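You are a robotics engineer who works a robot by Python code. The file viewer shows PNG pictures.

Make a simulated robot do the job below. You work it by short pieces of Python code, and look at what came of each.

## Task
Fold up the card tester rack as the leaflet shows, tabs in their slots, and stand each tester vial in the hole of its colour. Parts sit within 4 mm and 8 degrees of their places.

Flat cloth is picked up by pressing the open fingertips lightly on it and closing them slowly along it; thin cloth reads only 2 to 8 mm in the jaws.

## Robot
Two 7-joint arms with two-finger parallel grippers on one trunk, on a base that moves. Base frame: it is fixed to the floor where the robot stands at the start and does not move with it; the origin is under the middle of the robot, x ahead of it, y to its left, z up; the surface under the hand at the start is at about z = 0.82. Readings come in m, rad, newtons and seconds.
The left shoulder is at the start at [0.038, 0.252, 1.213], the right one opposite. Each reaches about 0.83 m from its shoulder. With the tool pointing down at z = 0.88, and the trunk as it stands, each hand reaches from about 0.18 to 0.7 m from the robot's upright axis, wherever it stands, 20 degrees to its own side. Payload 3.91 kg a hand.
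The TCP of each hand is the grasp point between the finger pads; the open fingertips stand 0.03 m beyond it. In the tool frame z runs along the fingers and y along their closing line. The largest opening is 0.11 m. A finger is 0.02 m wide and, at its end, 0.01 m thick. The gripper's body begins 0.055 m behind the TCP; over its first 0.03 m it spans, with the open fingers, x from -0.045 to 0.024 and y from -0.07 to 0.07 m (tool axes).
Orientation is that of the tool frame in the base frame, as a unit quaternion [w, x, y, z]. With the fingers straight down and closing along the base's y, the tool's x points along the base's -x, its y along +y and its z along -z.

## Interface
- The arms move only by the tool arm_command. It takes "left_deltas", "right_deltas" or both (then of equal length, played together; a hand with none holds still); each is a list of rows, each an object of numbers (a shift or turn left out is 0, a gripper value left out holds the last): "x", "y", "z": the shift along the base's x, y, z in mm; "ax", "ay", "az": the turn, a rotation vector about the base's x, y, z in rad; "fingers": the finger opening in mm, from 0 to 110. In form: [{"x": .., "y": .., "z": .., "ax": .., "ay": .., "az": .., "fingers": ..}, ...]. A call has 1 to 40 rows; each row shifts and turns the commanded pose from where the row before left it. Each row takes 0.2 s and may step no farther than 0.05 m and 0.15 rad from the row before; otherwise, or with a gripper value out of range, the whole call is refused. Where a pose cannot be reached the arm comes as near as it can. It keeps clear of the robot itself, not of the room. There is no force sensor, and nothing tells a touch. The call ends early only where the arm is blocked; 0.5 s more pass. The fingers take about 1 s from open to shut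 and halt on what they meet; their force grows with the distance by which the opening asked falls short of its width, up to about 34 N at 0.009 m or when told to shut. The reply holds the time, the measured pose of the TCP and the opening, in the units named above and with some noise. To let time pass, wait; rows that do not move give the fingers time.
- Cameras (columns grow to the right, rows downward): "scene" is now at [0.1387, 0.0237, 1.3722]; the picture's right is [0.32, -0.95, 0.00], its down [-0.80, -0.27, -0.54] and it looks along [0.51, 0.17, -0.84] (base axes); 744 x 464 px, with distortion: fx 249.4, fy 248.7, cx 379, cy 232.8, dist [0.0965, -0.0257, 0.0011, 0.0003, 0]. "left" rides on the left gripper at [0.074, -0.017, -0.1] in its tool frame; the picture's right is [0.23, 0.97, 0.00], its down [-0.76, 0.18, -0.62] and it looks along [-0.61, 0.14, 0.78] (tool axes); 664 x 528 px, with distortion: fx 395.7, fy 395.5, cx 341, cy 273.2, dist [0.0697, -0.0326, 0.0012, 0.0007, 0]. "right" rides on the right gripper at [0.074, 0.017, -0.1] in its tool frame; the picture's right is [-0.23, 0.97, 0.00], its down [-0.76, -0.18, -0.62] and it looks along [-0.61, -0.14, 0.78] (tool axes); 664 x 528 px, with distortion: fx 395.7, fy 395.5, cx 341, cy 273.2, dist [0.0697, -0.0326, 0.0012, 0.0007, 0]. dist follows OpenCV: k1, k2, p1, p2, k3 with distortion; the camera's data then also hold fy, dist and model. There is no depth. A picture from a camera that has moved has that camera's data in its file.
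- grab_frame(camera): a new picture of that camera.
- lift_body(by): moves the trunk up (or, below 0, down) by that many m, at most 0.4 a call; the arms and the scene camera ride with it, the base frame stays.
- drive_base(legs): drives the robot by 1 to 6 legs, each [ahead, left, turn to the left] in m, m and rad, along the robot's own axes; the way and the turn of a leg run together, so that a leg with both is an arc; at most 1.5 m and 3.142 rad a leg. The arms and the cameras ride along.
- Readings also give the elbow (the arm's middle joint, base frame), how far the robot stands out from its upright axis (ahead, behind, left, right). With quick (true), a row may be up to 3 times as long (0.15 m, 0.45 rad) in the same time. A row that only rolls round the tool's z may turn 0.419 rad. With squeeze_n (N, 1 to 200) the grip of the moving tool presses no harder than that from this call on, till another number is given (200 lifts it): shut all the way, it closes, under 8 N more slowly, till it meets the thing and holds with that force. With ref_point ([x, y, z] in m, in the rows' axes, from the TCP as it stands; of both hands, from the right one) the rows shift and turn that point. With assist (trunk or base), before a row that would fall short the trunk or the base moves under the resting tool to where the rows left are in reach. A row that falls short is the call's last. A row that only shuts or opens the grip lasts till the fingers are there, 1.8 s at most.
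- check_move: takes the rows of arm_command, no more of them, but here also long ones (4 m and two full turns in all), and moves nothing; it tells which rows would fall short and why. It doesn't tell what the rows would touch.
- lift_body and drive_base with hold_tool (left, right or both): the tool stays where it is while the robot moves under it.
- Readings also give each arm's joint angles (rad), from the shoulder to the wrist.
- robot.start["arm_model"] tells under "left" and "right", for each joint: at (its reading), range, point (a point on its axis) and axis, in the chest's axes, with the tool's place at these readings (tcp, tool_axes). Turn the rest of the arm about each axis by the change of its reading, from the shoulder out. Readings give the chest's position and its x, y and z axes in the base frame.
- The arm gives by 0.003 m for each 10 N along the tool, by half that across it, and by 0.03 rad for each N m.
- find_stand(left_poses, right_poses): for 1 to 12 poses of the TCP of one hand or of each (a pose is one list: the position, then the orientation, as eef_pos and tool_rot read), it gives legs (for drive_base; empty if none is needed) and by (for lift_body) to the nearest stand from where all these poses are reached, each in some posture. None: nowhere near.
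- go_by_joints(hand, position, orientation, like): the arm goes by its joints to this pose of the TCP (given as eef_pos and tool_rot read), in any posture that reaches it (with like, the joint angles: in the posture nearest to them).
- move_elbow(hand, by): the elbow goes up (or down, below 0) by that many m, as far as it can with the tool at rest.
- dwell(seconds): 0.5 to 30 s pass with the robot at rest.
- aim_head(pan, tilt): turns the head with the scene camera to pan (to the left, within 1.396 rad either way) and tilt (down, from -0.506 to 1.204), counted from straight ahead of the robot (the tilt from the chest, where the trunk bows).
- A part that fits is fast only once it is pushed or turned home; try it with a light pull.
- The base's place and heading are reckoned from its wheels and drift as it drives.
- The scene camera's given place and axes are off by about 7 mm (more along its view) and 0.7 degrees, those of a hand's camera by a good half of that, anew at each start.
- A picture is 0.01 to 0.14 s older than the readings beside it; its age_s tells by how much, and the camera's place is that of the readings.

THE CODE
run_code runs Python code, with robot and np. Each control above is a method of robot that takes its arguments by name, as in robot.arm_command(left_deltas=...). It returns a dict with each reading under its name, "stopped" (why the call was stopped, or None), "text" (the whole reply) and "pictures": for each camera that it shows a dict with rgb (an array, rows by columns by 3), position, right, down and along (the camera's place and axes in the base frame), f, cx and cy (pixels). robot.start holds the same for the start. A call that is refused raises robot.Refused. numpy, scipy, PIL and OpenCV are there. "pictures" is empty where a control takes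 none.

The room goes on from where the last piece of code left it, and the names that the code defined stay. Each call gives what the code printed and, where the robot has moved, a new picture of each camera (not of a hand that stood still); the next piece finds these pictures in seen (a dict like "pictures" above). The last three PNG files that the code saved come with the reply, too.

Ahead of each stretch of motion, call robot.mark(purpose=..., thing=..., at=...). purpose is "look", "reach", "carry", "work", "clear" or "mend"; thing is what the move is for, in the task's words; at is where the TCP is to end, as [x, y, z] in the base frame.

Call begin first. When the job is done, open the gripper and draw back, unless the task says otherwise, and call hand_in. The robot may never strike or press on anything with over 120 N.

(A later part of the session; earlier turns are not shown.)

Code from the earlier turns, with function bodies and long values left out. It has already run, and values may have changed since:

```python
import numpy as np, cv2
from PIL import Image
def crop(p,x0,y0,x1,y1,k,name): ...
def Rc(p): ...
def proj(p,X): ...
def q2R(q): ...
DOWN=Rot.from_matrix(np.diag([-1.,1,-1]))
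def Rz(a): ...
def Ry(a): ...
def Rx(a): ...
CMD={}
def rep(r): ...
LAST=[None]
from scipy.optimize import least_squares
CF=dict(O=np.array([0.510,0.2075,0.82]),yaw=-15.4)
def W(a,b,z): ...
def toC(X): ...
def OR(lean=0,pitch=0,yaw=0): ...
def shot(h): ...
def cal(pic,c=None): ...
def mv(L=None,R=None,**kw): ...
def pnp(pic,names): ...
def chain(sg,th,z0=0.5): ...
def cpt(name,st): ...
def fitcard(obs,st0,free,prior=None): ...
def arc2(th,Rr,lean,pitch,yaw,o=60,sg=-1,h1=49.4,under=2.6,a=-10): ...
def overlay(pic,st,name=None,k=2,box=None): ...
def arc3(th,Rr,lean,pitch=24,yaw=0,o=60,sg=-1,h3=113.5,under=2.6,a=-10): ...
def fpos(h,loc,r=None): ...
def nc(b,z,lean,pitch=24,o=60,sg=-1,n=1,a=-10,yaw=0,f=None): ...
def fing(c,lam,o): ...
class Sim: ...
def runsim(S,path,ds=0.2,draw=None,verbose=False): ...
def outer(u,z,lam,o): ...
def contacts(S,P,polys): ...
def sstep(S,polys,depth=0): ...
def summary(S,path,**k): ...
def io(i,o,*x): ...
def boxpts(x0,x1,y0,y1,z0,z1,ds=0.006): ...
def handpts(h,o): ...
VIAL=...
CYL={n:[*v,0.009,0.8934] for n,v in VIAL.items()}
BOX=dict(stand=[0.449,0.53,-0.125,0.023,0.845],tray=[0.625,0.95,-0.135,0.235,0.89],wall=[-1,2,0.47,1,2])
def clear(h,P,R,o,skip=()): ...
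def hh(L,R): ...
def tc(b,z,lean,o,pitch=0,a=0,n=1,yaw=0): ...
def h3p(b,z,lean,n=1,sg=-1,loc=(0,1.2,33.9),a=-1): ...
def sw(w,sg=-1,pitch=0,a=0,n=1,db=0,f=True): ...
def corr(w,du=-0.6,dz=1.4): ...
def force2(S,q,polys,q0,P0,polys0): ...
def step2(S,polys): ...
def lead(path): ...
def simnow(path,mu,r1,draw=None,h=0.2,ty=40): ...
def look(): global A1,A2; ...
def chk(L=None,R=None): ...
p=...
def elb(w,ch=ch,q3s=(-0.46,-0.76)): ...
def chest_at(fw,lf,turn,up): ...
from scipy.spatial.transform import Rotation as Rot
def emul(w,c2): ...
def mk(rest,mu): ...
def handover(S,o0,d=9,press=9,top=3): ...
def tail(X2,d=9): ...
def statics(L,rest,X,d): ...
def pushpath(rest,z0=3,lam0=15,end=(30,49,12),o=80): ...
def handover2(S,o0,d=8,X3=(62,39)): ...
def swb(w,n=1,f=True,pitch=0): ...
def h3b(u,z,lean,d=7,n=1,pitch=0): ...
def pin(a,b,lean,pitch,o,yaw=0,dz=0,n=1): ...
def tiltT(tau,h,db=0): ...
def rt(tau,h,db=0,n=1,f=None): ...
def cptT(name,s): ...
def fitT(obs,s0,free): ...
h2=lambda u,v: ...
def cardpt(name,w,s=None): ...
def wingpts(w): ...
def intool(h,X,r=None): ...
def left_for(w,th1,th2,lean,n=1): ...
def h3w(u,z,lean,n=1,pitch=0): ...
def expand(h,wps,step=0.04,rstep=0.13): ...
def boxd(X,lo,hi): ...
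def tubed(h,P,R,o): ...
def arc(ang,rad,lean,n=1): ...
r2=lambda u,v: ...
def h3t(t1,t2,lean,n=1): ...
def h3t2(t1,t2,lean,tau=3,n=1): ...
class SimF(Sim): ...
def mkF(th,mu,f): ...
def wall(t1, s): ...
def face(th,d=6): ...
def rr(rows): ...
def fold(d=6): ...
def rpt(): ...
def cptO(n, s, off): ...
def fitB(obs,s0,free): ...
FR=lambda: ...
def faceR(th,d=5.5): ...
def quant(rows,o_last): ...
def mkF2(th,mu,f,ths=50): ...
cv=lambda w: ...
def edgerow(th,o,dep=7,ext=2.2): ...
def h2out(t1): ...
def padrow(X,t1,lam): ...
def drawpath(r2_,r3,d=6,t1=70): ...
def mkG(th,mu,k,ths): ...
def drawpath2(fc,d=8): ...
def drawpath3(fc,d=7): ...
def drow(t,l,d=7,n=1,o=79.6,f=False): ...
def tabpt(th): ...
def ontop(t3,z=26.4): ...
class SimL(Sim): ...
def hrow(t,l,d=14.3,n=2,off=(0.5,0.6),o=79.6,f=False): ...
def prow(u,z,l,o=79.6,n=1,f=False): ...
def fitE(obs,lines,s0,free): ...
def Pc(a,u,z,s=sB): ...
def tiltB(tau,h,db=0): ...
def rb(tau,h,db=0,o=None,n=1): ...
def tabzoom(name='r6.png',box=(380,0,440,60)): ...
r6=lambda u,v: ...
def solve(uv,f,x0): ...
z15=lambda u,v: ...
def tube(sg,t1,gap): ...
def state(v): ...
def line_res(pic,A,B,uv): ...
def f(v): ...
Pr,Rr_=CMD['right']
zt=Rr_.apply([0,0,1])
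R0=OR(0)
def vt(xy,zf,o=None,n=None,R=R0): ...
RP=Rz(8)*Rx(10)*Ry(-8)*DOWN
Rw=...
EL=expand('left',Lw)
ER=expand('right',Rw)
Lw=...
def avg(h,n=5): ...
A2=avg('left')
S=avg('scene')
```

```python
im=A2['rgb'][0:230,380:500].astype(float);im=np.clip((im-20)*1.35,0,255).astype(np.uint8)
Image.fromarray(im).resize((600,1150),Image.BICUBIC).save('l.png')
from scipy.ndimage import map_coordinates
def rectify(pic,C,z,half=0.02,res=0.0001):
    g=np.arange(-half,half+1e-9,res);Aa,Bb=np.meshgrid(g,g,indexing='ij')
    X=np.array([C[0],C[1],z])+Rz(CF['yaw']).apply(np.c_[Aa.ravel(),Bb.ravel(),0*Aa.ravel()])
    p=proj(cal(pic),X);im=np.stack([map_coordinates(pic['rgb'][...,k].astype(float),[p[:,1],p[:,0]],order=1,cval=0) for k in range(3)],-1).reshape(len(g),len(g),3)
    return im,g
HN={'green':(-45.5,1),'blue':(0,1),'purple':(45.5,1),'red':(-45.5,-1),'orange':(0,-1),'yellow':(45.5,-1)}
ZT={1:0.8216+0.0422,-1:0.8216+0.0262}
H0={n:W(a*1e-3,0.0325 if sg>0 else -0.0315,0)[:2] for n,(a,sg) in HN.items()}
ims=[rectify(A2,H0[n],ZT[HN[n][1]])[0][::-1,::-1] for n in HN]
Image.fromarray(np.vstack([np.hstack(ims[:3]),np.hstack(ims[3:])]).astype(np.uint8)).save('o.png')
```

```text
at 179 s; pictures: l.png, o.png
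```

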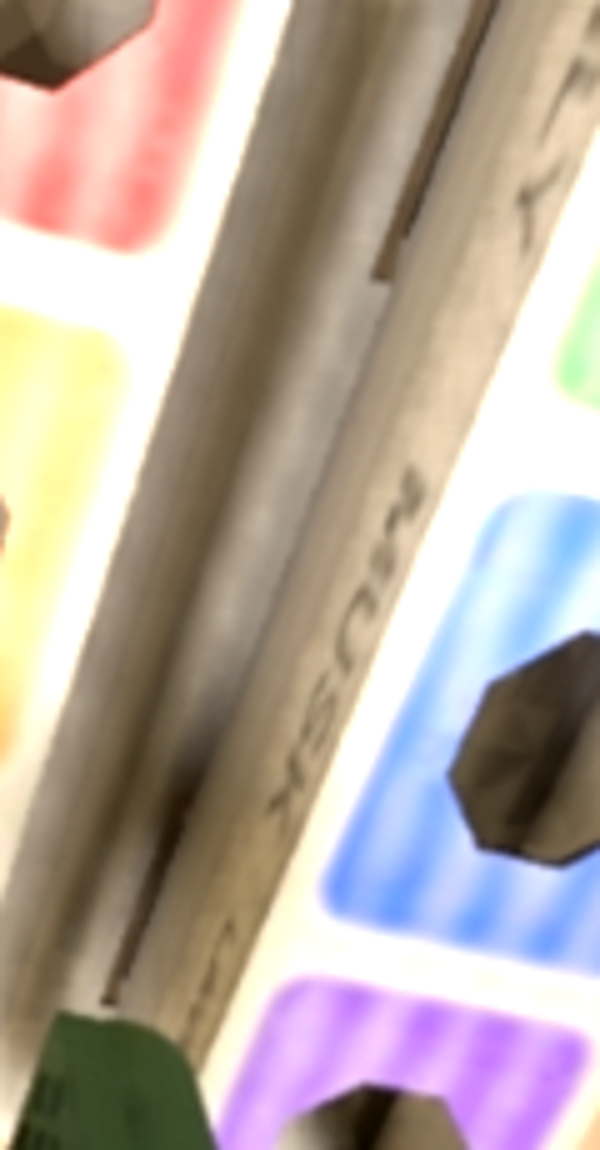

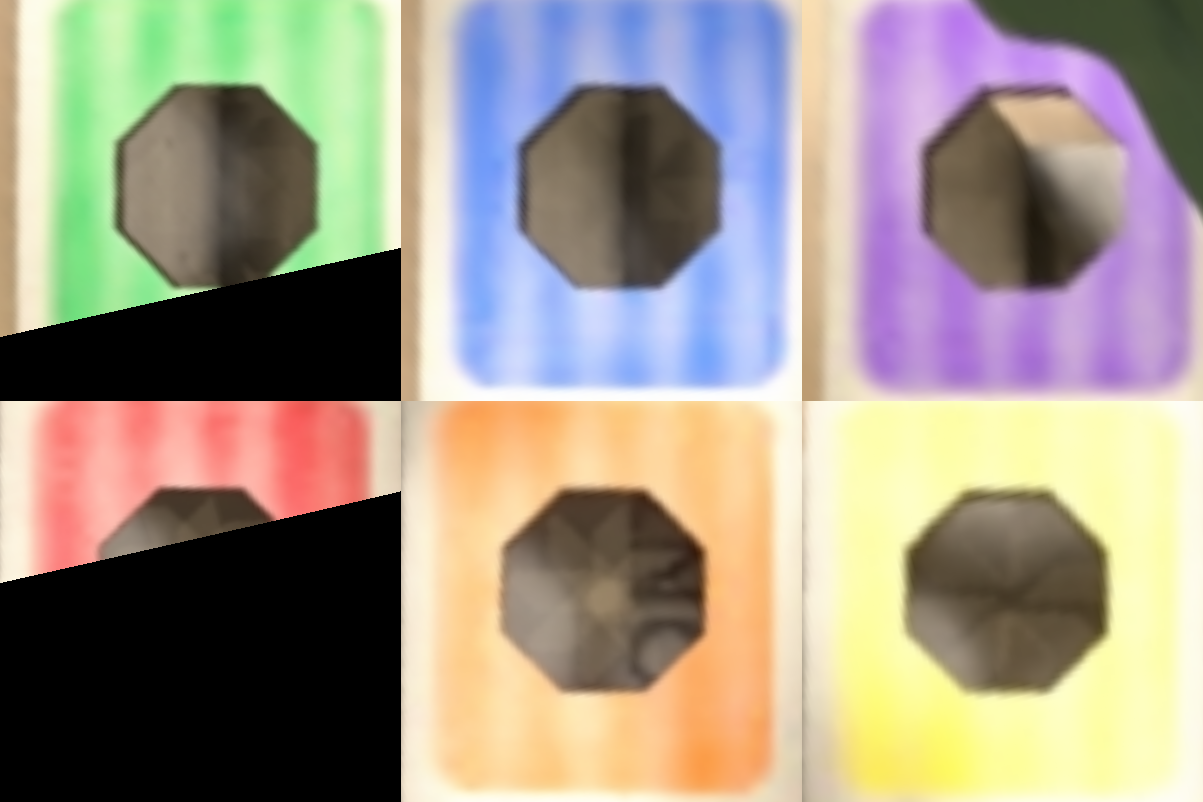

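```python
from scipy.optimize import minimize
from scipy.ndimage import gaussian_filter
def samp(I,p): return np.stack([map_coordinates(I[...,k],[p[:,1],p[:,0]],order=1,cval=np.nan) for k in range(3)],-1)
def holefit(pic,C,z,sides=range(8),rng=0.004,quiet=False):
    """octagon edge points by the steepest step from hole (dark) to print, then a robust centre and size"""
    c=cal(pic);I=gaussian_filter(pic['rgb'].astype(float),(0.6,0.6,0));Rc_=Rz(CF['yaw']);C=np.array([C[0],C[1],z]);rad=0.0102
    for it,rg in enumerate((rng,0.002,0.0012)):
        N=[];D=[]
        for k in sides:
            n=Rc_.apply([np.cos(k*np.pi/4),np.sin(k*np.pi/4),0]);t=np.cross([0,0,1],n)
            for s_ in np.linspace(-0.0025,0.0025,5):
                r_=np.linspace(rad-rg,rad+rg,81);v=samp(I,proj(c,C+np.outer(r_,n)+s_*t)).max(1)
                if np.isnan(v).any(): continue
                g=np.gradient(v);i=np.argmax(g)
                if v[min(i+int(0.0008/(2*rg)*80),80)]<170 or i in(0,80): continue
                N.append(n[:2]);D.append(r_[i])
        N=np.array(N);D=np.array(D)
        o=least_squares(lambda v:(N@v[:2]+v[2]-D)*1e3 if True else 0,[0,0,rad],loss='soft_l1',f_scale=0.15) if len(set(map(tuple,N.round(2))))>=6 else least_squares(lambda v:np.r_[(N@v[:2]+v[2]-D)*1e3,(v[2]-0.0102)*3e4],[0,0,rad],loss='soft_l1',f_scale=0.15)
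        C[:2]+=o.x[:2];rad=o.x[2]
    if not quiet: print('hole',C[:2].round(4),'card',(toC(C)[:2]*1e3).round(1),'size %.2f'%(rad*2e3),'n',len(D),'rms %.2f'%np.sqrt(np.mean(o.fun**2)))
    return C[:2]
HOLE={}
for n in HN:
    if n!='red': print(n,end=' ');HOLE[n]=holefit(A2,H0[n],ZT[HN[n][1]])
HOLE['red']=2*HOLE['orange']-HOLE['yellow']
ims=[rectify(A2,VIAL[n],0.8934)[0][::-1,::-1] for n in('blue','orange')]
Image.fromarray(np.hstack(ims).astype(np.uint8)).save('o.png')
for n in HN:
    w=[vt(VIAL[n],0.915,38),vt(VIAL[n],0.871),vt(VIAL[n],0.96),vt(HOLE[n],0.96),vt(HOLE[n],0.871)]
    print(n,end=' ');chk(w,None)
```

```text
green hole [0.4602 0.1796] card [-44.1  30.9] size 20.38 n 33 rms 0.06
blue hole [0.5038 0.1672] card [ 1.3 30.7] size 20.27 n 40 rms 0.12
purple hole [0.5476 0.1547] card [46.8 30.4] size 20.52 n 40 rms 0.20
orange hole [0.4868 0.1072] card [  1.1 -31.7] size 20.36 n 40 rms 0.12
yellow hole [0.5305 0.0947] card [ 46.5 -31.9] size 20.16 n 40 rms 0.15
green blue purple red orange yellow
at 179 s; pictures: scene, o.png
```

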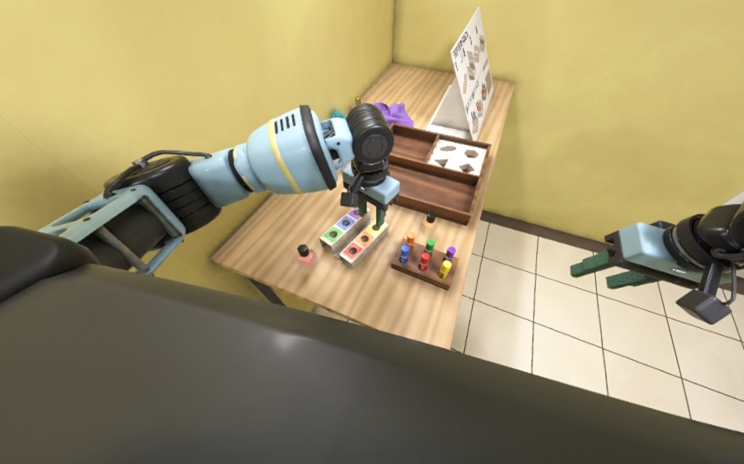

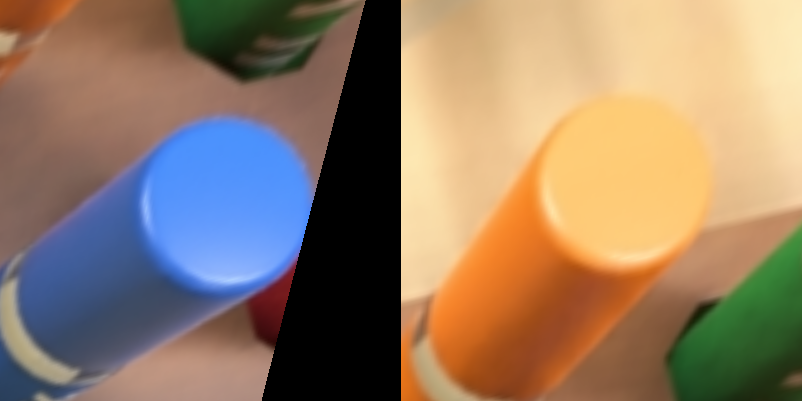

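```python
for n in HN:
    w=[vt(VIAL[n],0.915,38),vt(VIAL[n],0.871),vt(VIAL[n],0.96),vt(HOLE[n],0.96),vt(HOLE[n],0.871)]
    print(n,chk(w,None))
VI={n:np.array(v)+[0.0003,-0.002] for n,v in VIAL.items()}
g=VI['green']
Lw=[vt(g+[0,0.04],0.917,36,3),vt(g,0.907,None,2)]
print([clear('left',w[0],w[1],36) for w in expand('left',Lw)])
robot.mark(purpose='reach',thing='green tester vial',at=[float(g[0]),float(g[1]),0.901])
r=mv(Lw,None)
A2=avg('left',3)
crop(A2,0,0,664,400,2,'l.png')
ims=[rectify(A2,VI[n],0.8934)[0][::-1,::-1] for n in HN]
Image.fromarray(np.vstack([np.hstack(ims[:3]),np.hstack(ims[3:])]).astype(np.uint8)).save('o.png')
```

```text
green 18 rows: every row is in reach
blue 16 rows: every row is in reach
purple 20 rows: every row is in reach
red 17 rows: every row is in reach
orange 14 rows: every row is in reach
yellow 19 rows: every row is in reach
['fingers-orange 33', 'fingers-orange 24', 'fingers-orange 24', 'fingers-orange 19', 'fingers-green 15']
t 181.1 stopped None
left [0.5075, -0.0545, 0.9377] err mm [ 1.2 -0.5  0.7] deg [0.3 0.3 0.1] open 0.0364 q [1.518, 0.11, -1.293, 1.412, 1.162, -1.733, 0.803] elbow [0.3377, 0.2019, 1.0938]
right [0.487, -0.3296, 0.9909] err mm [-3.   0.4  0.9] deg [ 0.2 -0.2 -0.3] open 0.0502 q [2.269, 1.129, -2.119, 2.119, -1.559, 1.087, -2.175] elbow [0.2985, -0.614, 1.2548]
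chest [0.0453, -0.1035, 1.2133] [0.9388, 0.1344, -0.3171] base [0.0259, -0.1009, 0.144]
at 181 s; pictures: scene, left, l.png, o.png
```

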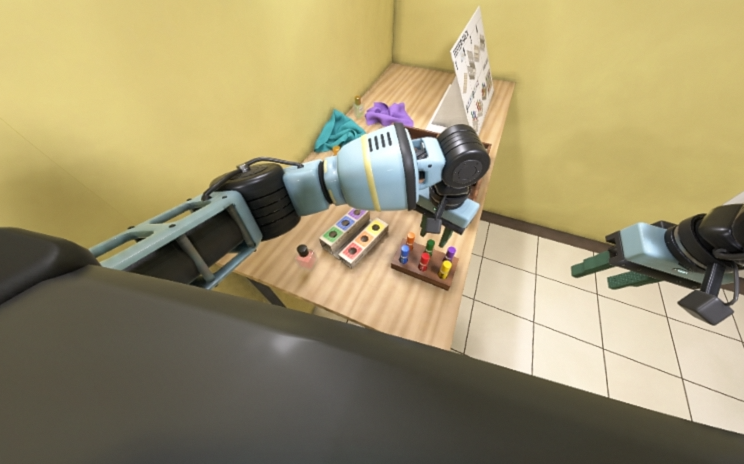

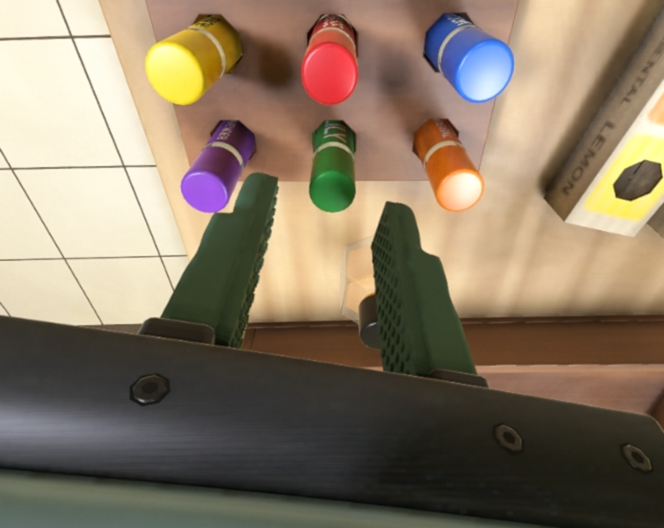

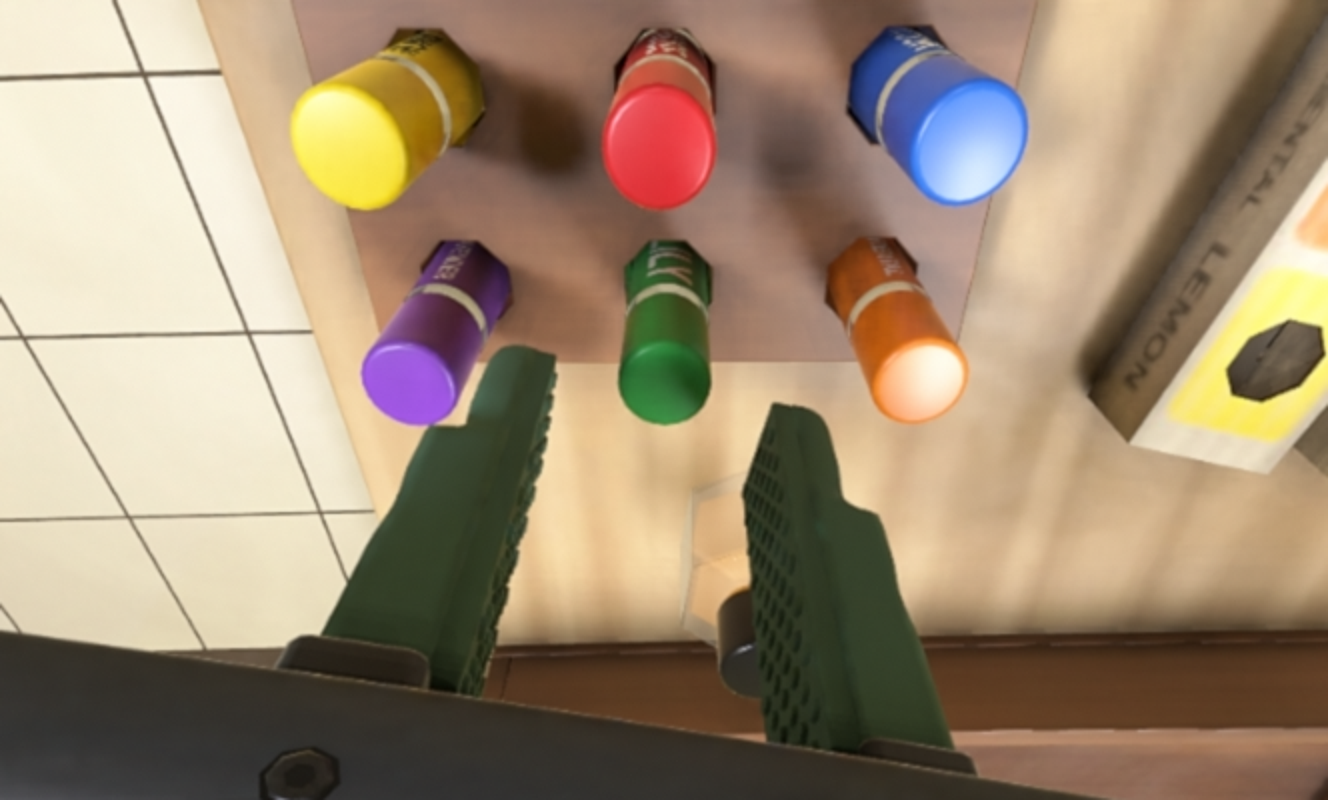

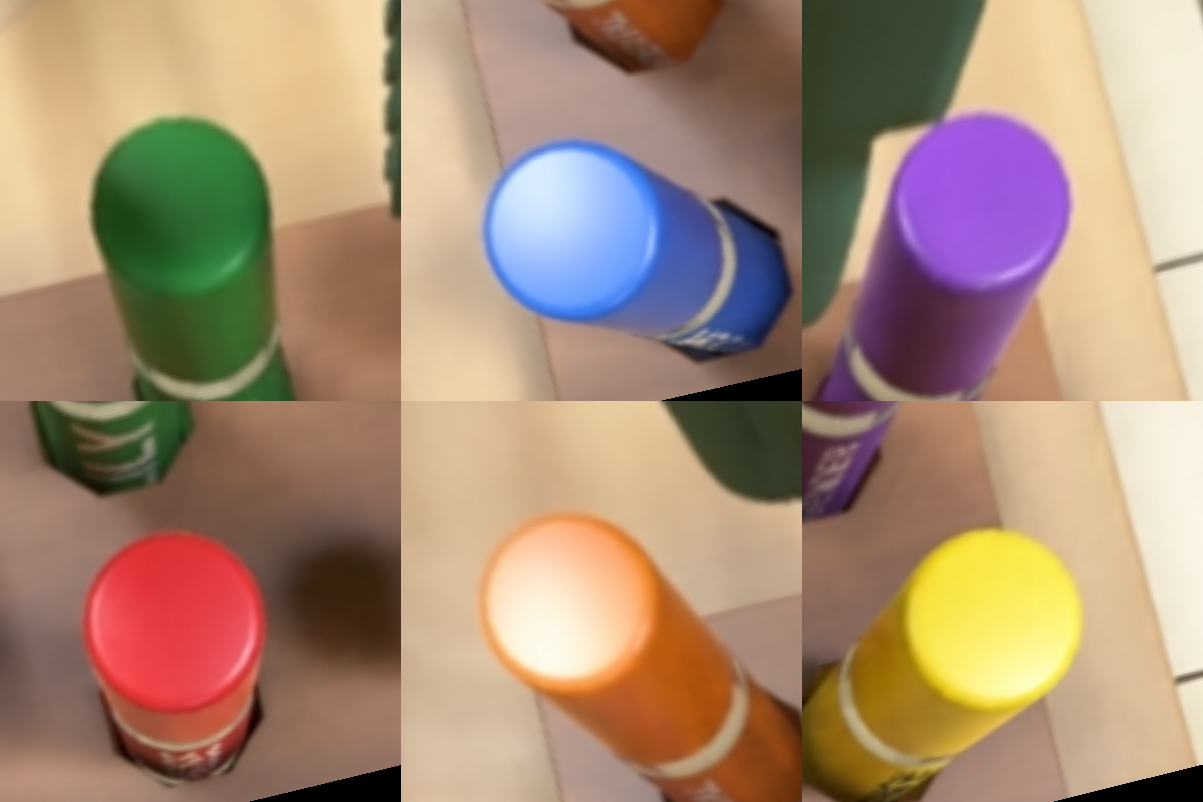

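```python
cam=cal(A2)['position']
off={'green':(-0.6,1.8),'blue':(-3.0,2.6),'purple':(0,2.1),'red':(-2.1,2.5),'orange':(-0.2,3.1),'yellow':(-1.9,0.9)}
VZ=0.8955;V2={}
for n,(a,b) in off.items():
    X=np.r_[VI[n],0.8934]+Rz(CF['yaw']).apply([a*1e-3,b*1e-3,0]);X=X+(cam-X)*(VZ-X[2])/(cam[2]-X[2]);V2[n]=X[:2]
print({n:v.round(4).tolist() for n,v in V2.items()})
g=V2['green']-0.5*np.array([0.0012,-0.0005]);h=HOLE['green']
ZG=0.874
def carry(g,h,zh,zc=0.960):
    d=(h-g)/np.linalg.norm(h-g)
    return [vt(g,ZG+0.015,None,1),vt(g,ZG+0.05,None,1),vt(g,zc-0.004,None,1),vt(g+d*0.02,zc,None,1),vt(h-d*0.035,zc-0.003),vt(h-d*0.006,zh+0.012,None,1),vt(h,zh,None,1)]
Lw=[vt(g,0.895,None,1),vt(g,ZG,None,2),vt(g,ZG,5,1)]
robot.mark(purpose='reach',thing='green tester vial',at=[float(g[0]),float(g[1]),ZG+0.03])
r=mv(Lw,None,squeeze_n=14)
G1=shot('left')
if not 0.013<r['left_opening']<0.020: raise SystemExit
Lw=carry(g,h,0.928)
robot.mark(purpose='carry',thing='green tester vial',at=[float(h[0]),float(h[1]),ZG+0.03])
r=mv(Lw,None)
A2=avg('left',3)
crop(G1,132,0,532,330,2,'g.png')
crop(A2,132,0,532,330,3,'l.png')
S=avg('scene');crop(S,290,170,450,300,7,'s.png')
```

```text
{'green': [0.5052, -0.052], 'blue': [0.4666, -0.0023], 'purple': [0.5038, -0.1001], 'red': [0.465, -0.0505], 'orange': [0.5069, -0.0036], 'yellow': [0.4633, -0.0988]}
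t 183.9 stopped None
left [0.5055, -0.0516, 0.9044] err mm [0.9 0.2 0.4] deg [0.2 0.3 0.1] open 0.017 q [1.468, 0.115, -1.319, 1.389, 1.121, -1.681, 0.782] elbow [0.3329, 0.2016, 1.0754]
right [0.4869, -0.3295, 0.991] err mm [-3.1  0.5  1. ] deg [ 0.2 -0.2 -0.3] open 0.0502 q [2.269, 1.129, -2.119, 2.119, -1.559, 1.087, -2.175] elbow [0.2985, -0.614, 1.2548]
chest [0.0452, -0.1033, 1.2133] [0.9388, 0.1344, -0.3171] base [0.0259, -0.1008, 0.144]
t 186.6 stopped None
left [0.4602, 0.1782, 0.9582] err mm [ 0.  -1.4  0.2] deg [0.2 0.3 0. ] open 0.017 q [1.562, 0.78, -1.307, 1.833, 1.351, -1.66, 0.597] elbow [0.2423, 0.3946, 1.1267]
right [0.4871, -0.3302, 0.991] err mm [-2.9 -0.2  1. ] deg [ 0.2 -0.3 -0.3] open 0.0502 q [2.272, 1.131, -2.117, 2.121, -1.557, 1.091, -2.175] elbow [0.2972, -0.6142, 1.2544]
chest [0.0456, -0.1045, 1.2122] [0.938, 0.1343, -0.3194] base [0.0259, -0.101, 0.144]
at 187 s; pictures: scene, left, g.png, l.png, s.png
```

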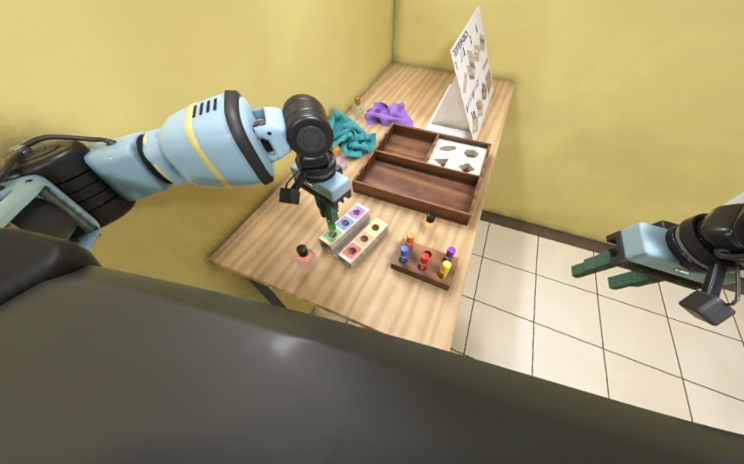

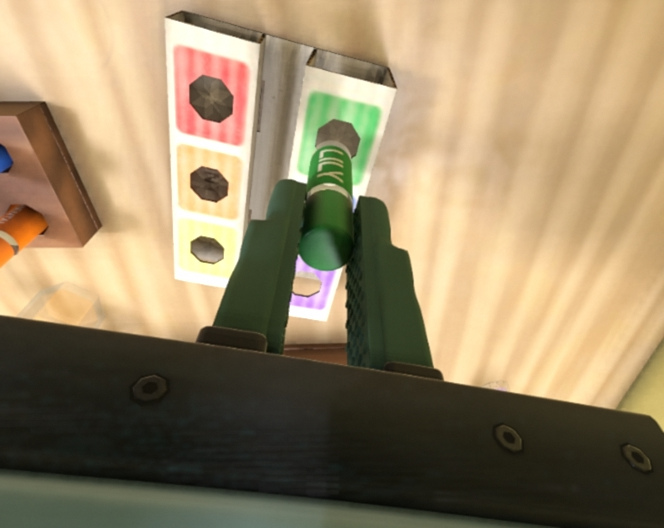

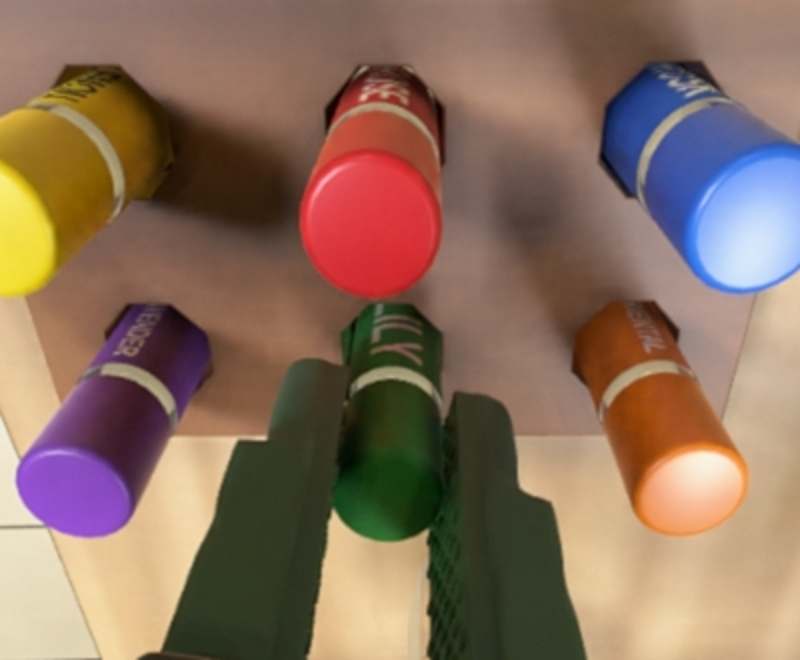

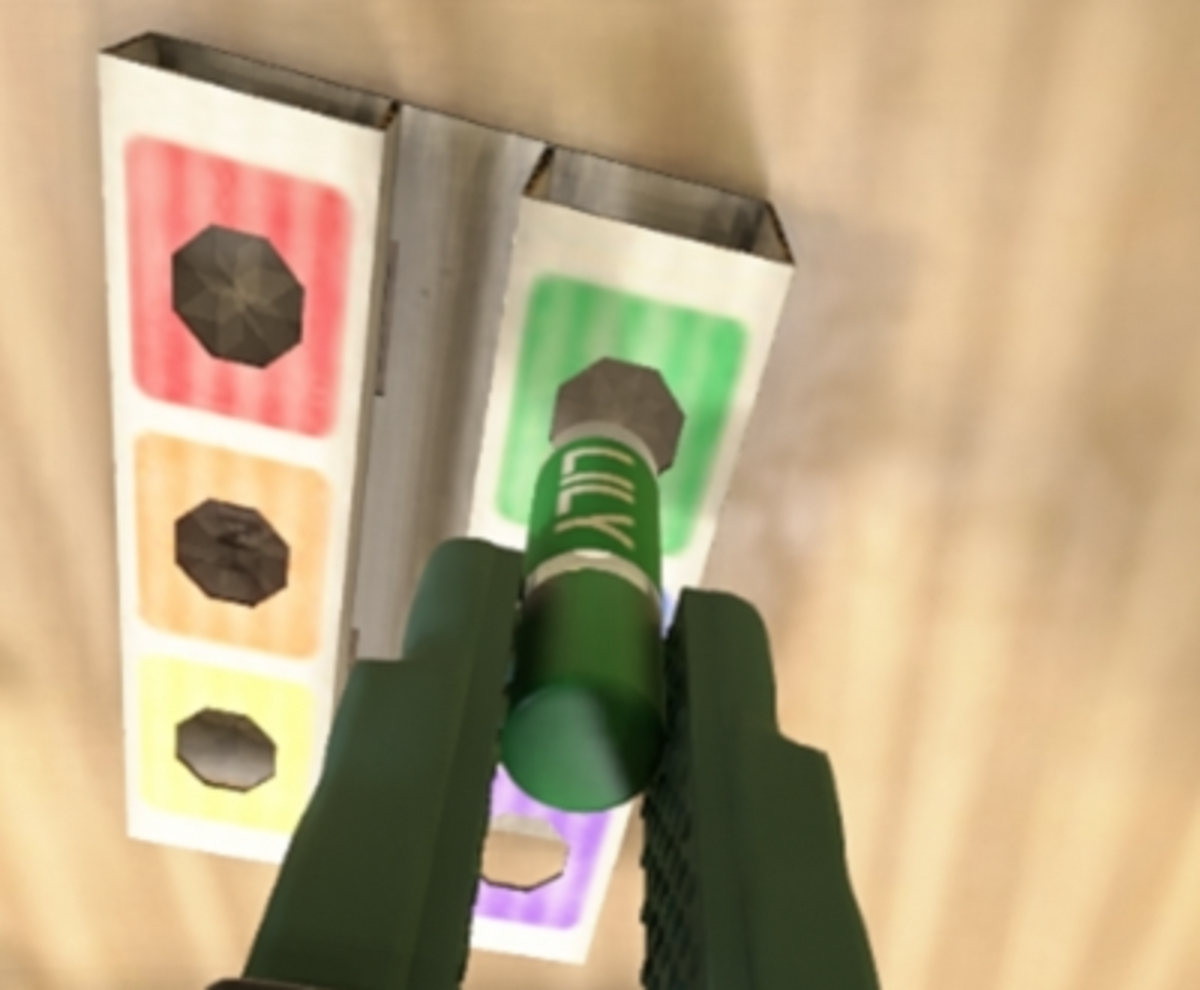

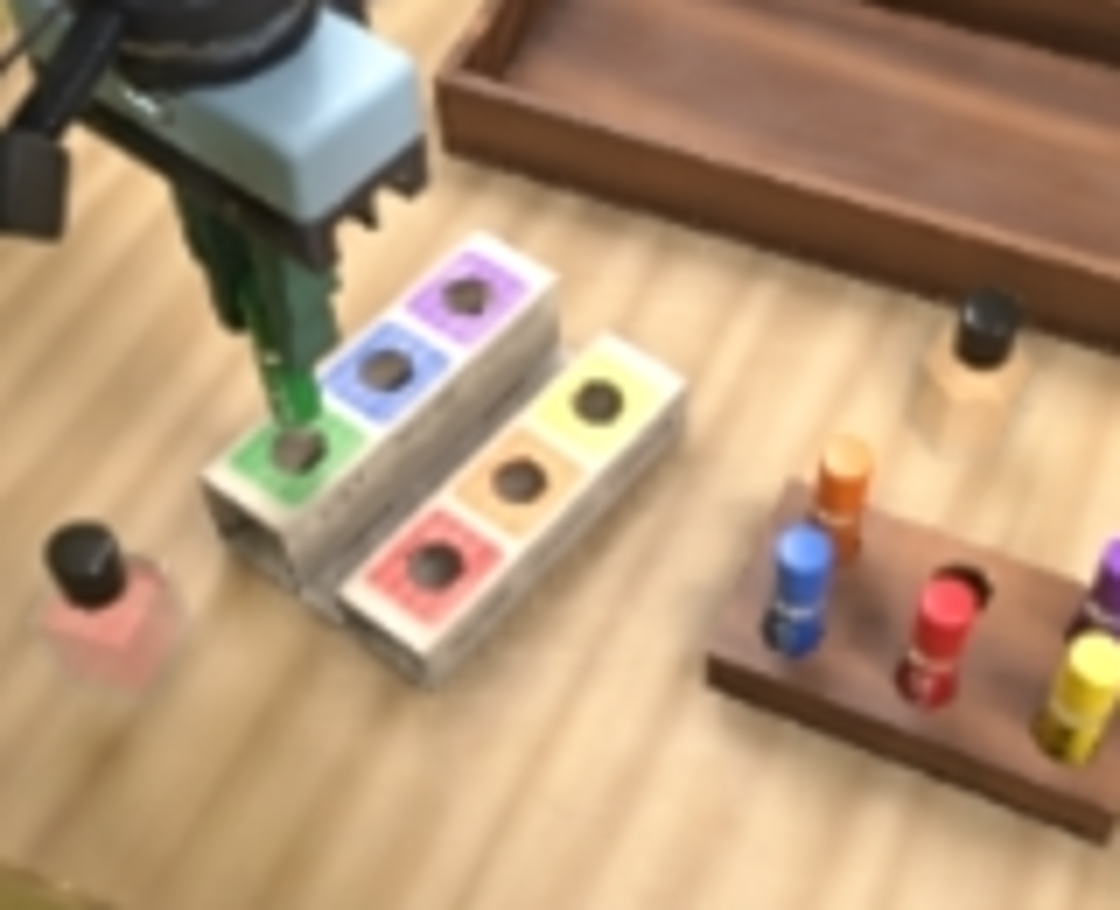

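```python
r=LAST[0]
ch=np.array(r['chest position']);Ax=np.array(r['chest axes'])
am=robot.start['arm_model']['left']
print(am if len(str(am))<1800 else str(am)[:1800])
E=np.array(r['left_elbow']);print('elbow',E)
crop(S,0,100,200,300,5,'s.png')
for n in HN:
    if n in('red','orange','yellow'): print(n,end=' ');holefit(A2,HOLE[n],ZT[HN[n][1]])
holefit(A2,HOLE['green'],ZT[1],sides=[2,3,4,5,6])
def tool2w(pic,X): return pic['P']+pic['R'].apply(np.array(X)*1e-3)
def drawcyl(pic,x,y,z0,z1,rad=8.7,x1=None,y1=None,name='o.png',k=6,box=(280,100,390,290),extra=()):
    x1=x if x1 is None else x1;y1=y if y1 is None else y1
    im=cv2.resize(pic['rgb'],None,fx=k,fy=k,interpolation=cv2.INTER_CUBIC);t=np.linspace(0,2*np.pi,60)
    for (xx,yy,z) in((x,y,z0),(x1,y1,z1))+tuple(extra):
        p=proj(cal(pic),tool2w(pic,np.c_[xx+rad*np.cos(t),yy+rad*np.sin(t),z+0*t]))
        cv2.polylines(im,[np.round((p+.5)*k-.5).astype(np.int32)],False,(255,0,255),1,cv2.LINE_AA)
    Image.fromarray(im[box[1]*k:box[3]*k,box[0]*k:box[2]*k]).save(name)
X=G1['R'].inv().apply(np.r_[V2['green'],VZ]-G1['P'])*1e3;print('expected top in tool',X.round(1))
drawcyl(A2,X[0],0,X[2],80)
```

```text
{'at': [1.48911, 0.4475, -0.85888, 1.18002, 1.01753, -1.89037, 0.51365], 'range': [[-1.15192, 2.96706], [-0.40143, 2.56563], [-2.56563, 2.56563], [0.03491, 2.51327], [-2.86234, 2.86234], [-2.00713, 2.00713], [-3.00197, 3.00197]], 'point': [[0.02, 0.182, 0.0], [0.02, 0.252, 0.0], [0.1097, 0.2952, -0.0073], [0.3304, 0.3755, -0.0057], [0.4192, 0.3495, 0.0391], [0.564, 0.252, 0.1539], [0.5806, 0.252, 0.1014]], 'axis': [[0.0, -1.0, 0.0], [0.0815, 0.0, 0.9967], [-0.8986, -0.4326, 0.0735], [0.22, -0.589, -0.7776], [-0.6933, 0.4664, -0.5494], [-0.4683, -0.871, -0.1484], [-0.3022, 0.0, 0.9533]], 'slides': [False, False, False,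 False, False, False, False], 'tcp': [0.6214, 0.252, -0.0272], 'tool_axes': [[-0.9533, -0.0002, -0.3022], [-0.0002, 1.0, -0.0001], [0.3022, 0.0, -0.9533]]}
elbow [0.2423 0.3946 1.1267]
red hole [0.442  0.1212] card [-45.9 -30.3] size 20.54 n 40 rms 0.16
orange hole [0.4858 0.1089] card [ -0.3 -30.3] size 20.35 n 40 rms 0.20
yellow hole [0.5297 0.0966] card [ 45.3 -30.4] size 20.23 n 40 rms 0.25
hole [0.4591 0.1817] card [-45.7  32.6] size 20.40 n 24 rms 0.11
expected top in tool [ 0.2 -0.5  8.9]
at 187 s; pictures: s.png, o.png
```

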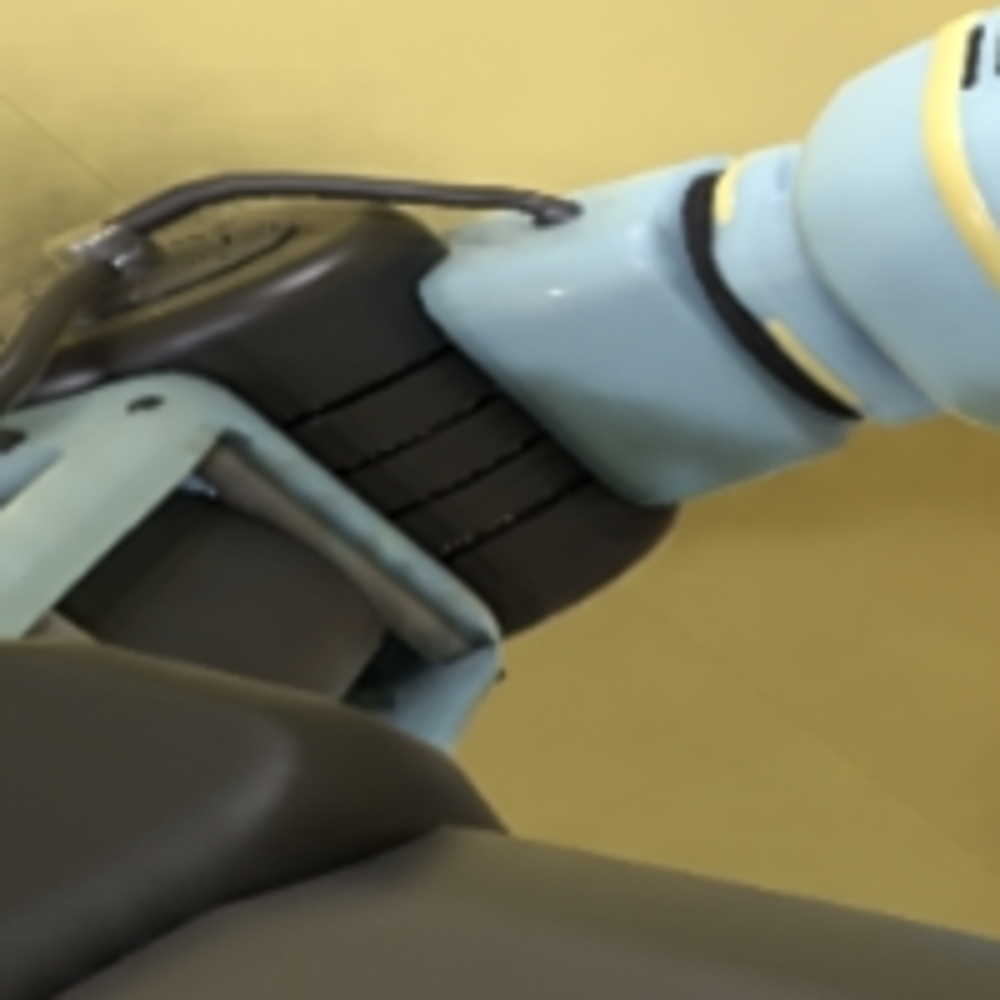

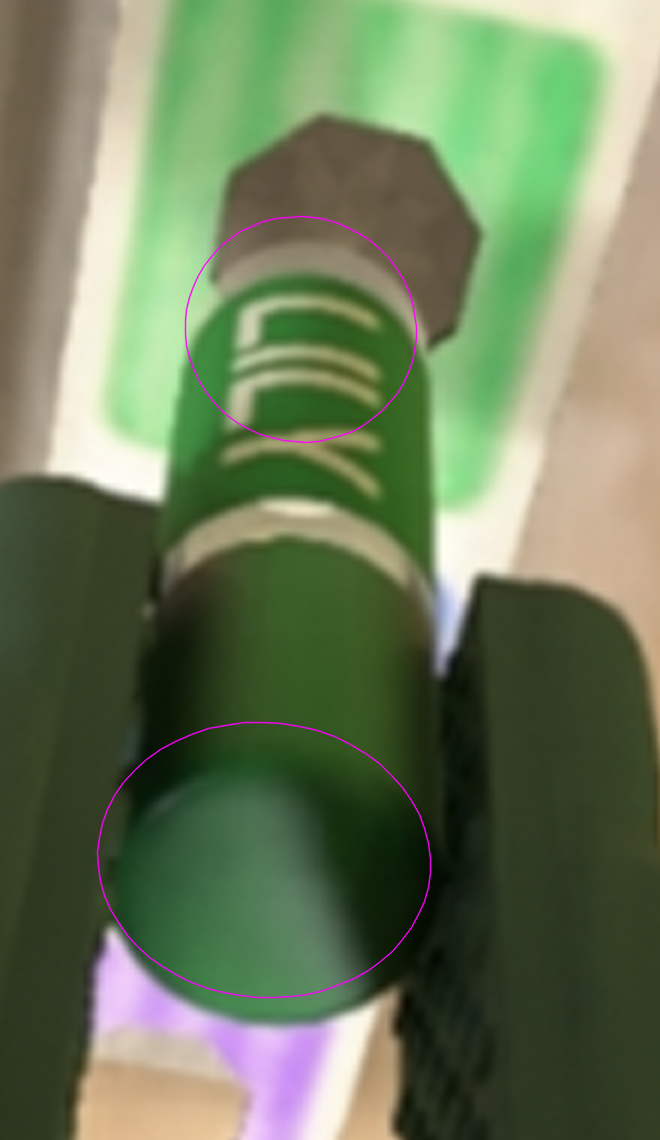

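```python
robot.mark(purpose='carry',thing='green tester vial',at=[float(h[0]),float(h[1]),ZG+0.03])
r=robot.move_elbow(hand='left',by=-0.04);LAST[0]=r;rep(r)
A2=avg('left',3)
for n in('red','orange','yellow'): print(n,end=' ');holefit(A2,HOLE[n],ZT[HN[n][1]])
hg=holefit(A2,HOLE['green'],ZT[1],sides=[2,3,4,5,6])
ims=[rectify(G1,V2[n],VZ)[0][::-1,::-1] for n in HN]
Image.fromarray(np.vstack([np.hstack(ims[:3]),np.hstack(ims[3:])]).astype(np.uint8)).save('o.png')
print(toC(cam)*1e3,toC(cal(G1)['position'])*1e3,{n:(toC(np.r_[v,VZ])*1e3).round(1).tolist() for n,v in V2.items()})
```

```text
t 187.4 stopped None
left [0.46, 0.1786, 0.958] err mm [-0.2 -1.  -0. ] deg [0.  0.3 0.1] open 0.017 q [1.388, 0.73, -1.077, 1.831, 1.244, -1.798, 0.559] elbow [0.2389, 0.3823, 1.0875]
right [0.4871, -0.3298, 0.9888] err mm [-2.9  0.2 -1.2] deg [ 0.1 -0.2 -0.3] open 0.0502 q [2.271, 1.131, -2.119, 2.119, -1.557, 1.089, -2.175] elbow [0.2973, -0.6151, 1.2506]
chest [0.0463, -0.1052, 1.2131] [0.9384, 0.1344, -0.3183] base [0.0259, -0.1009, 0.146]
red hole [0.4421 0.1213] card [-45.8 -30.1] size 20.51 n 40 rms 0.15
orange hole [0.4861 0.1089] card [ -0.1 -30.2] size 20.32 n 40 rms 0.15
yellow hole [0.5301 0.0966] card [ 45.6 -30.2] size 20.29 n 40 rms 0.25
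hole [0.4592 0.1818] card [-45.6  32.8] size 20.40 n 23 rms 0.11
[  -6.872  -192.1383  211.8122] [  -7.5831 -189.9626  176.7999] {'green': [61.7, -180.0, 73.9], 'blue': [11.2, -142.6, 73.9], 'purple': [73.4, -226.8, 73.9], 'red': [22.6, -189.5, 73.9], 'orange': [50.3, -133.0, 73.9], 'yellow': [34.0, -236.4, 73.9]}
at 187 s; pictures: scene, o.png
```

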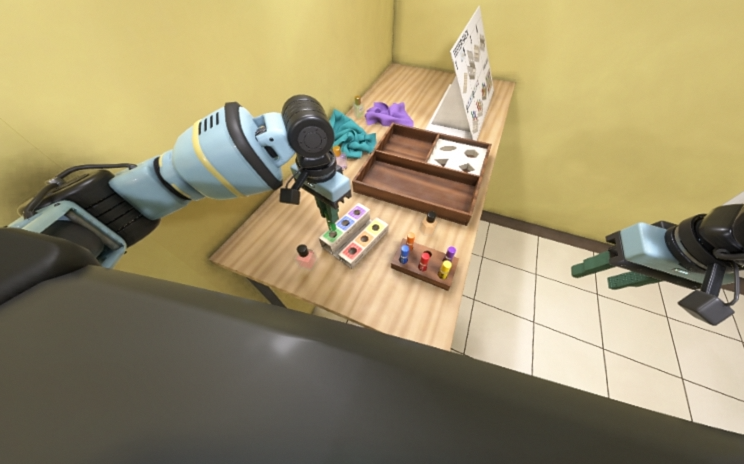

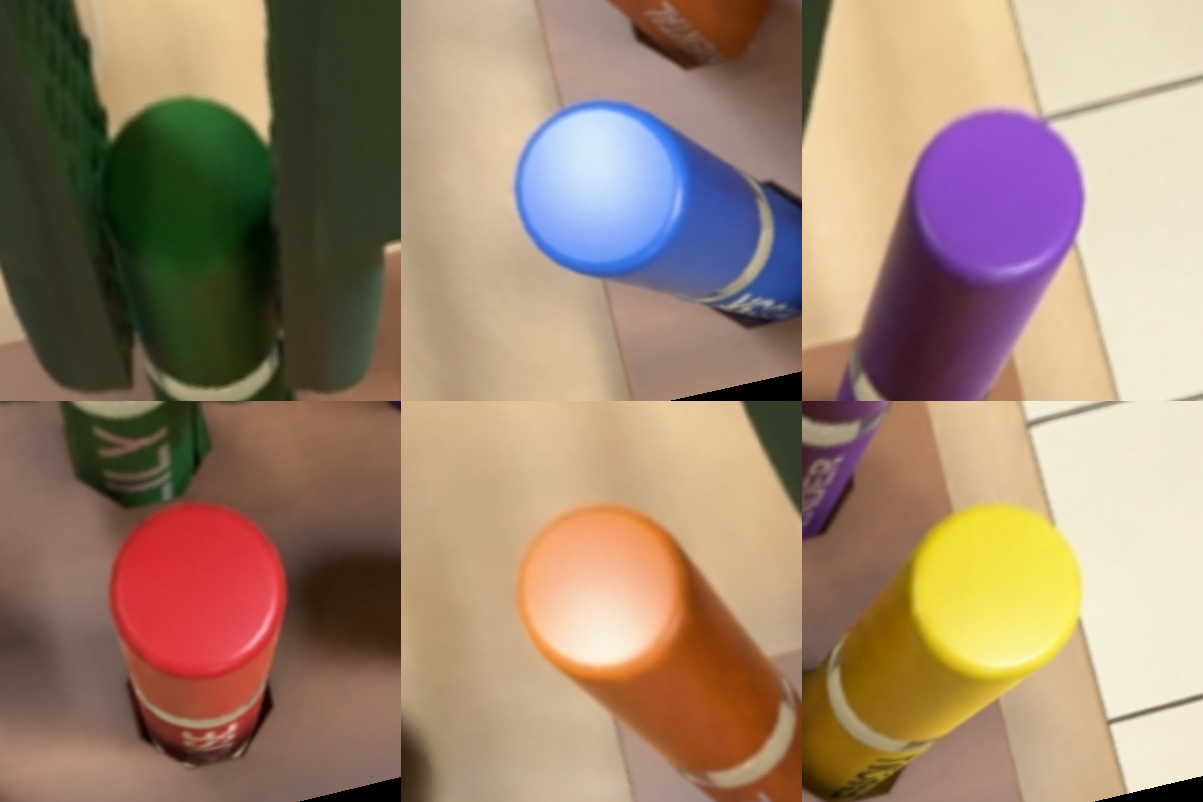

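```python
VB=np.array([-1.4,0.6,79.])
def correction(pic,hole,vb):
    B=tool2w(pic,vb);d=np.r_[hole-B[:2],0];print('foot',B.round(4),'corr mm',(d[:2]*1e3).round(1),'card',(Rz(-CF['yaw']).apply(d)[:2]*1e3).round(1));return d,B
d,B=correction(A2,hg,VB)
P=CMD['left'][0]+d
Lw=[(P-[0,0,0.005],R0,None,1),(P-[0,0,B[2]-ZT[1]-0.003],R0,None,2)]
r=mv(Lw,None)
A2=avg('left',3)
hg=holefit(A2,hg,ZT[1],sides=[2,3,4,5,6],rng=0.002)
holefit(A2,HOLE['red'],ZT[-1])
d,B=correction(A2,hg,VB)
drawcyl(A2,-1.9,0.6,9.5,79,x1=-1.4,y1=0.6,k=8,box=(285,110,385,230))
```

```text
foot [0.461  0.1789 0.879 ] corr mm [-1.8  2.9] card [-2.6  2.3]
t 188.3 stopped None
left [0.4579, 0.1823, 0.9447] err mm [-0.4 -0.3 -1.1] deg [0.2 0.3 0.1] open 0.017 q [1.367, 0.74, -1.086, 1.833, 1.225, -1.773, 0.55] elbow [0.2322, 0.3871, 1.0867]
right [0.4872, -0.3298, 0.989] err mm [-2.8  0.2 -1. ] deg [ 0.1 -0.2 -0.3] open 0.0502 q [2.271, 1.131, -2.119, 2.119, -1.557, 1.089, -2.175] elbow [0.2973, -0.6151, 1.2506]
chest [0.0464, -0.1051, 1.2132] [0.9385, 0.1344, -0.3182] base [0.0259, -0.1009, 0.144]
hole [0.46   0.1803] card [-44.4  31.5] size 20.40 n 7 rms 0.11
hole [0.4432 0.1199] card [-44.3 -31.2] size 20.48 n 40 rms 0.16
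foot [0.459  0.1827 0.8657] corr mm [ 1.1 -2.4] card [ 1.7 -2.1]
at 188 s; pictures: scene, left, o.png
```

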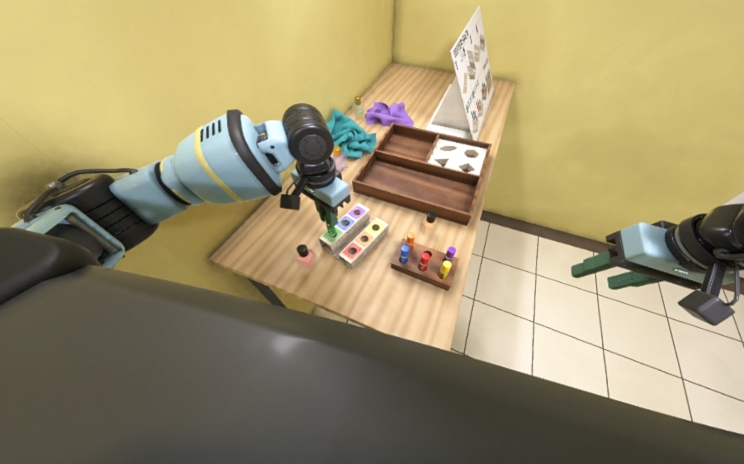

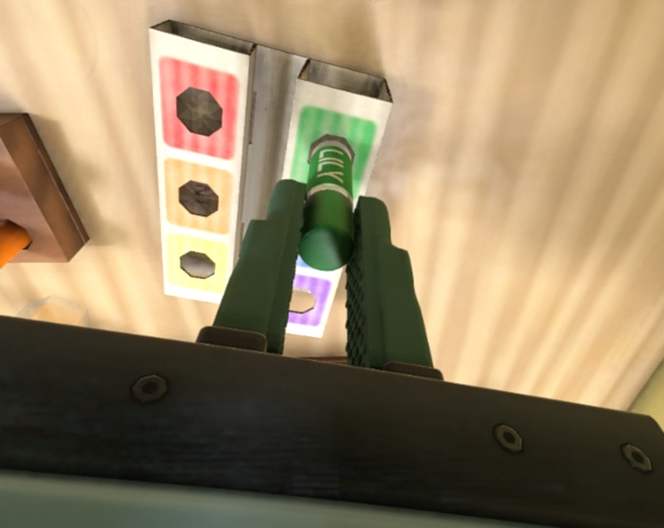

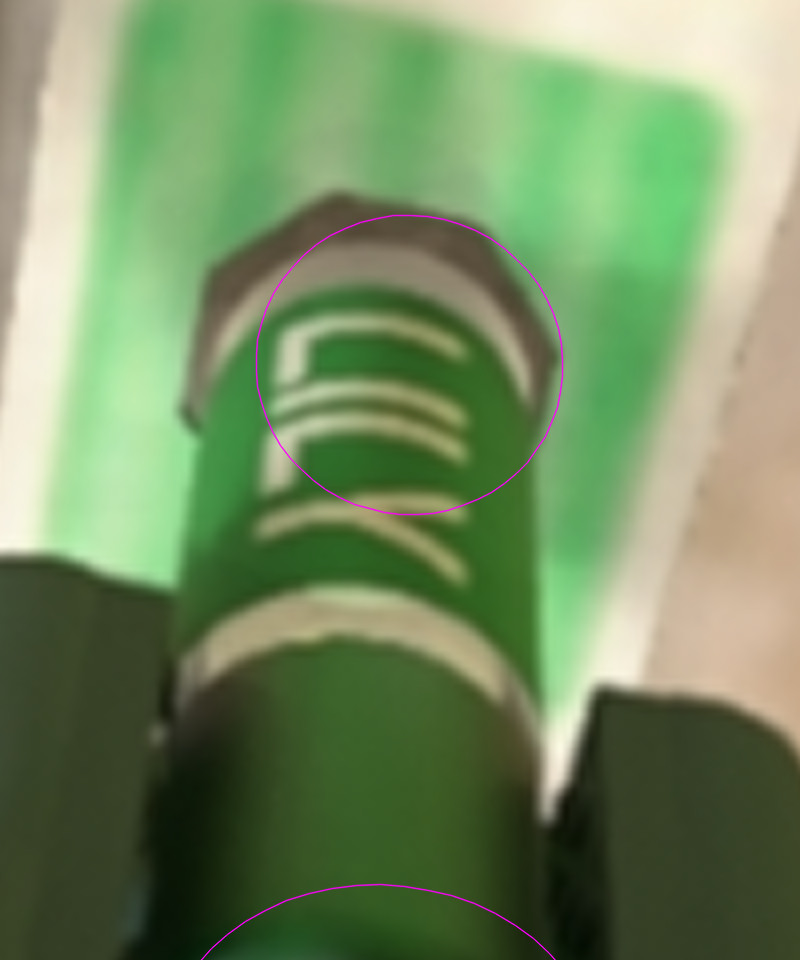

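```python
r=LAST[0];p=r['pictures']['left'];Rt=q2R(r['left_tool_rot'])
def camR(p): 
    u,_,vt_=np.linalg.svd(Rc(p));return Rot.from_matrix(u@vt_)
MT=Rt.inv().apply(np.array(p['position'])-r['left_eef_pos']);MR=Rt.inv()*camR(p);print(MT,MR.as_matrix().round(3))
def fixp(q):
    q['R']=camR(q)*MR.inv();q['P']=np.array(q['position'])-q['R'].apply(MT);return q
for q in (G1,A2):
    P_=q['P'].copy();fixp(q);print(((q['P']-P_)*1e3).round(1))
print('expected top in tool',(G1['R'].inv().apply(np.r_[V2['green']+Rz(CF['yaw']).apply([0.0018,0.001,0])[:2],VZ]-G1['P'])*1e3).round(1))
d,B=correction(A2,hg,VB)
drawcyl(A2,-1.9,0.6,9.5,79,x1=-1.4,y1=0.6,k=6)
```

```text
Traceback (most recent call last):
  File "code205", line 1, in <module>
    r=LAST[0];p=r['pictures']['left'];Rt=q2R(r['left_tool_rot'])
                ~~~~~~~~~~~~~^^^^^^^^
KeyError: 'left'
at 188 s; pictures: none, as the robot has not moved
```

```python
print(list(robot.start['pictures']), list(robot.grab_frame(camera='left').keys()))
def camR(p): 
    u,_,vt_=np.linalg.svd(Rc(p));return Rot.from_matrix(u@vt_)
p=robot.start['pictures']['left'];Rt=q2R(robot.start['left_tool_rot'])
MT=Rt.inv().apply(np.array(p['position'])-robot.start['left_eef_pos']);MR=Rt.inv()*camR(p);print(MT,MR.as_matrix().round(3))
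def fixp(q):
    q['R']=camR(q)*MR.inv();q['P']=np.array(q['position'])-q['R'].apply(MT);return q
for q in (G1,A2):
    P_=q['P'].copy();R_=q['R'];fixp(q);print(((q['P']-P_)*1e3).round(1),np.degrees((q['R']*R_.inv()).as_rotvec()).round(2))
print('expected top in tool',(G1['R'].inv().apply(np.r_[V2['green']+Rz(CF['yaw']).apply([0.0018,0.001,0])[:2],VZ]-G1['P'])*1e3).round(1))
d,B=correction(A2,hg,VB)
drawcyl(A2,-1.9,0.6,9.5,79,x1=-1.4,y1=0.6,k=6)
```

```text
['scene', 'right', 'left'] ['stopped', 'text', 'taken', 'pictures']
[ 0.074  -0.0175 -0.0985] [[ 0.226 -0.762 -0.606]
 [ 0.974  0.178  0.14 ]
 [ 0.001 -0.622  0.783]]
[1.  0.7 0.3] [ 0.04 -0.03  0.07]
[ 1.8 -1.7  1.8] [ 0.12 -0.1   0.02]
expected top in tool [-0.9 -0.5  9.2]
foot [0.4609 0.1812 0.8675] corr mm [-0.9 -0.9] card [-0.6 -1.1]
at 188 s; pictures: o.png
```

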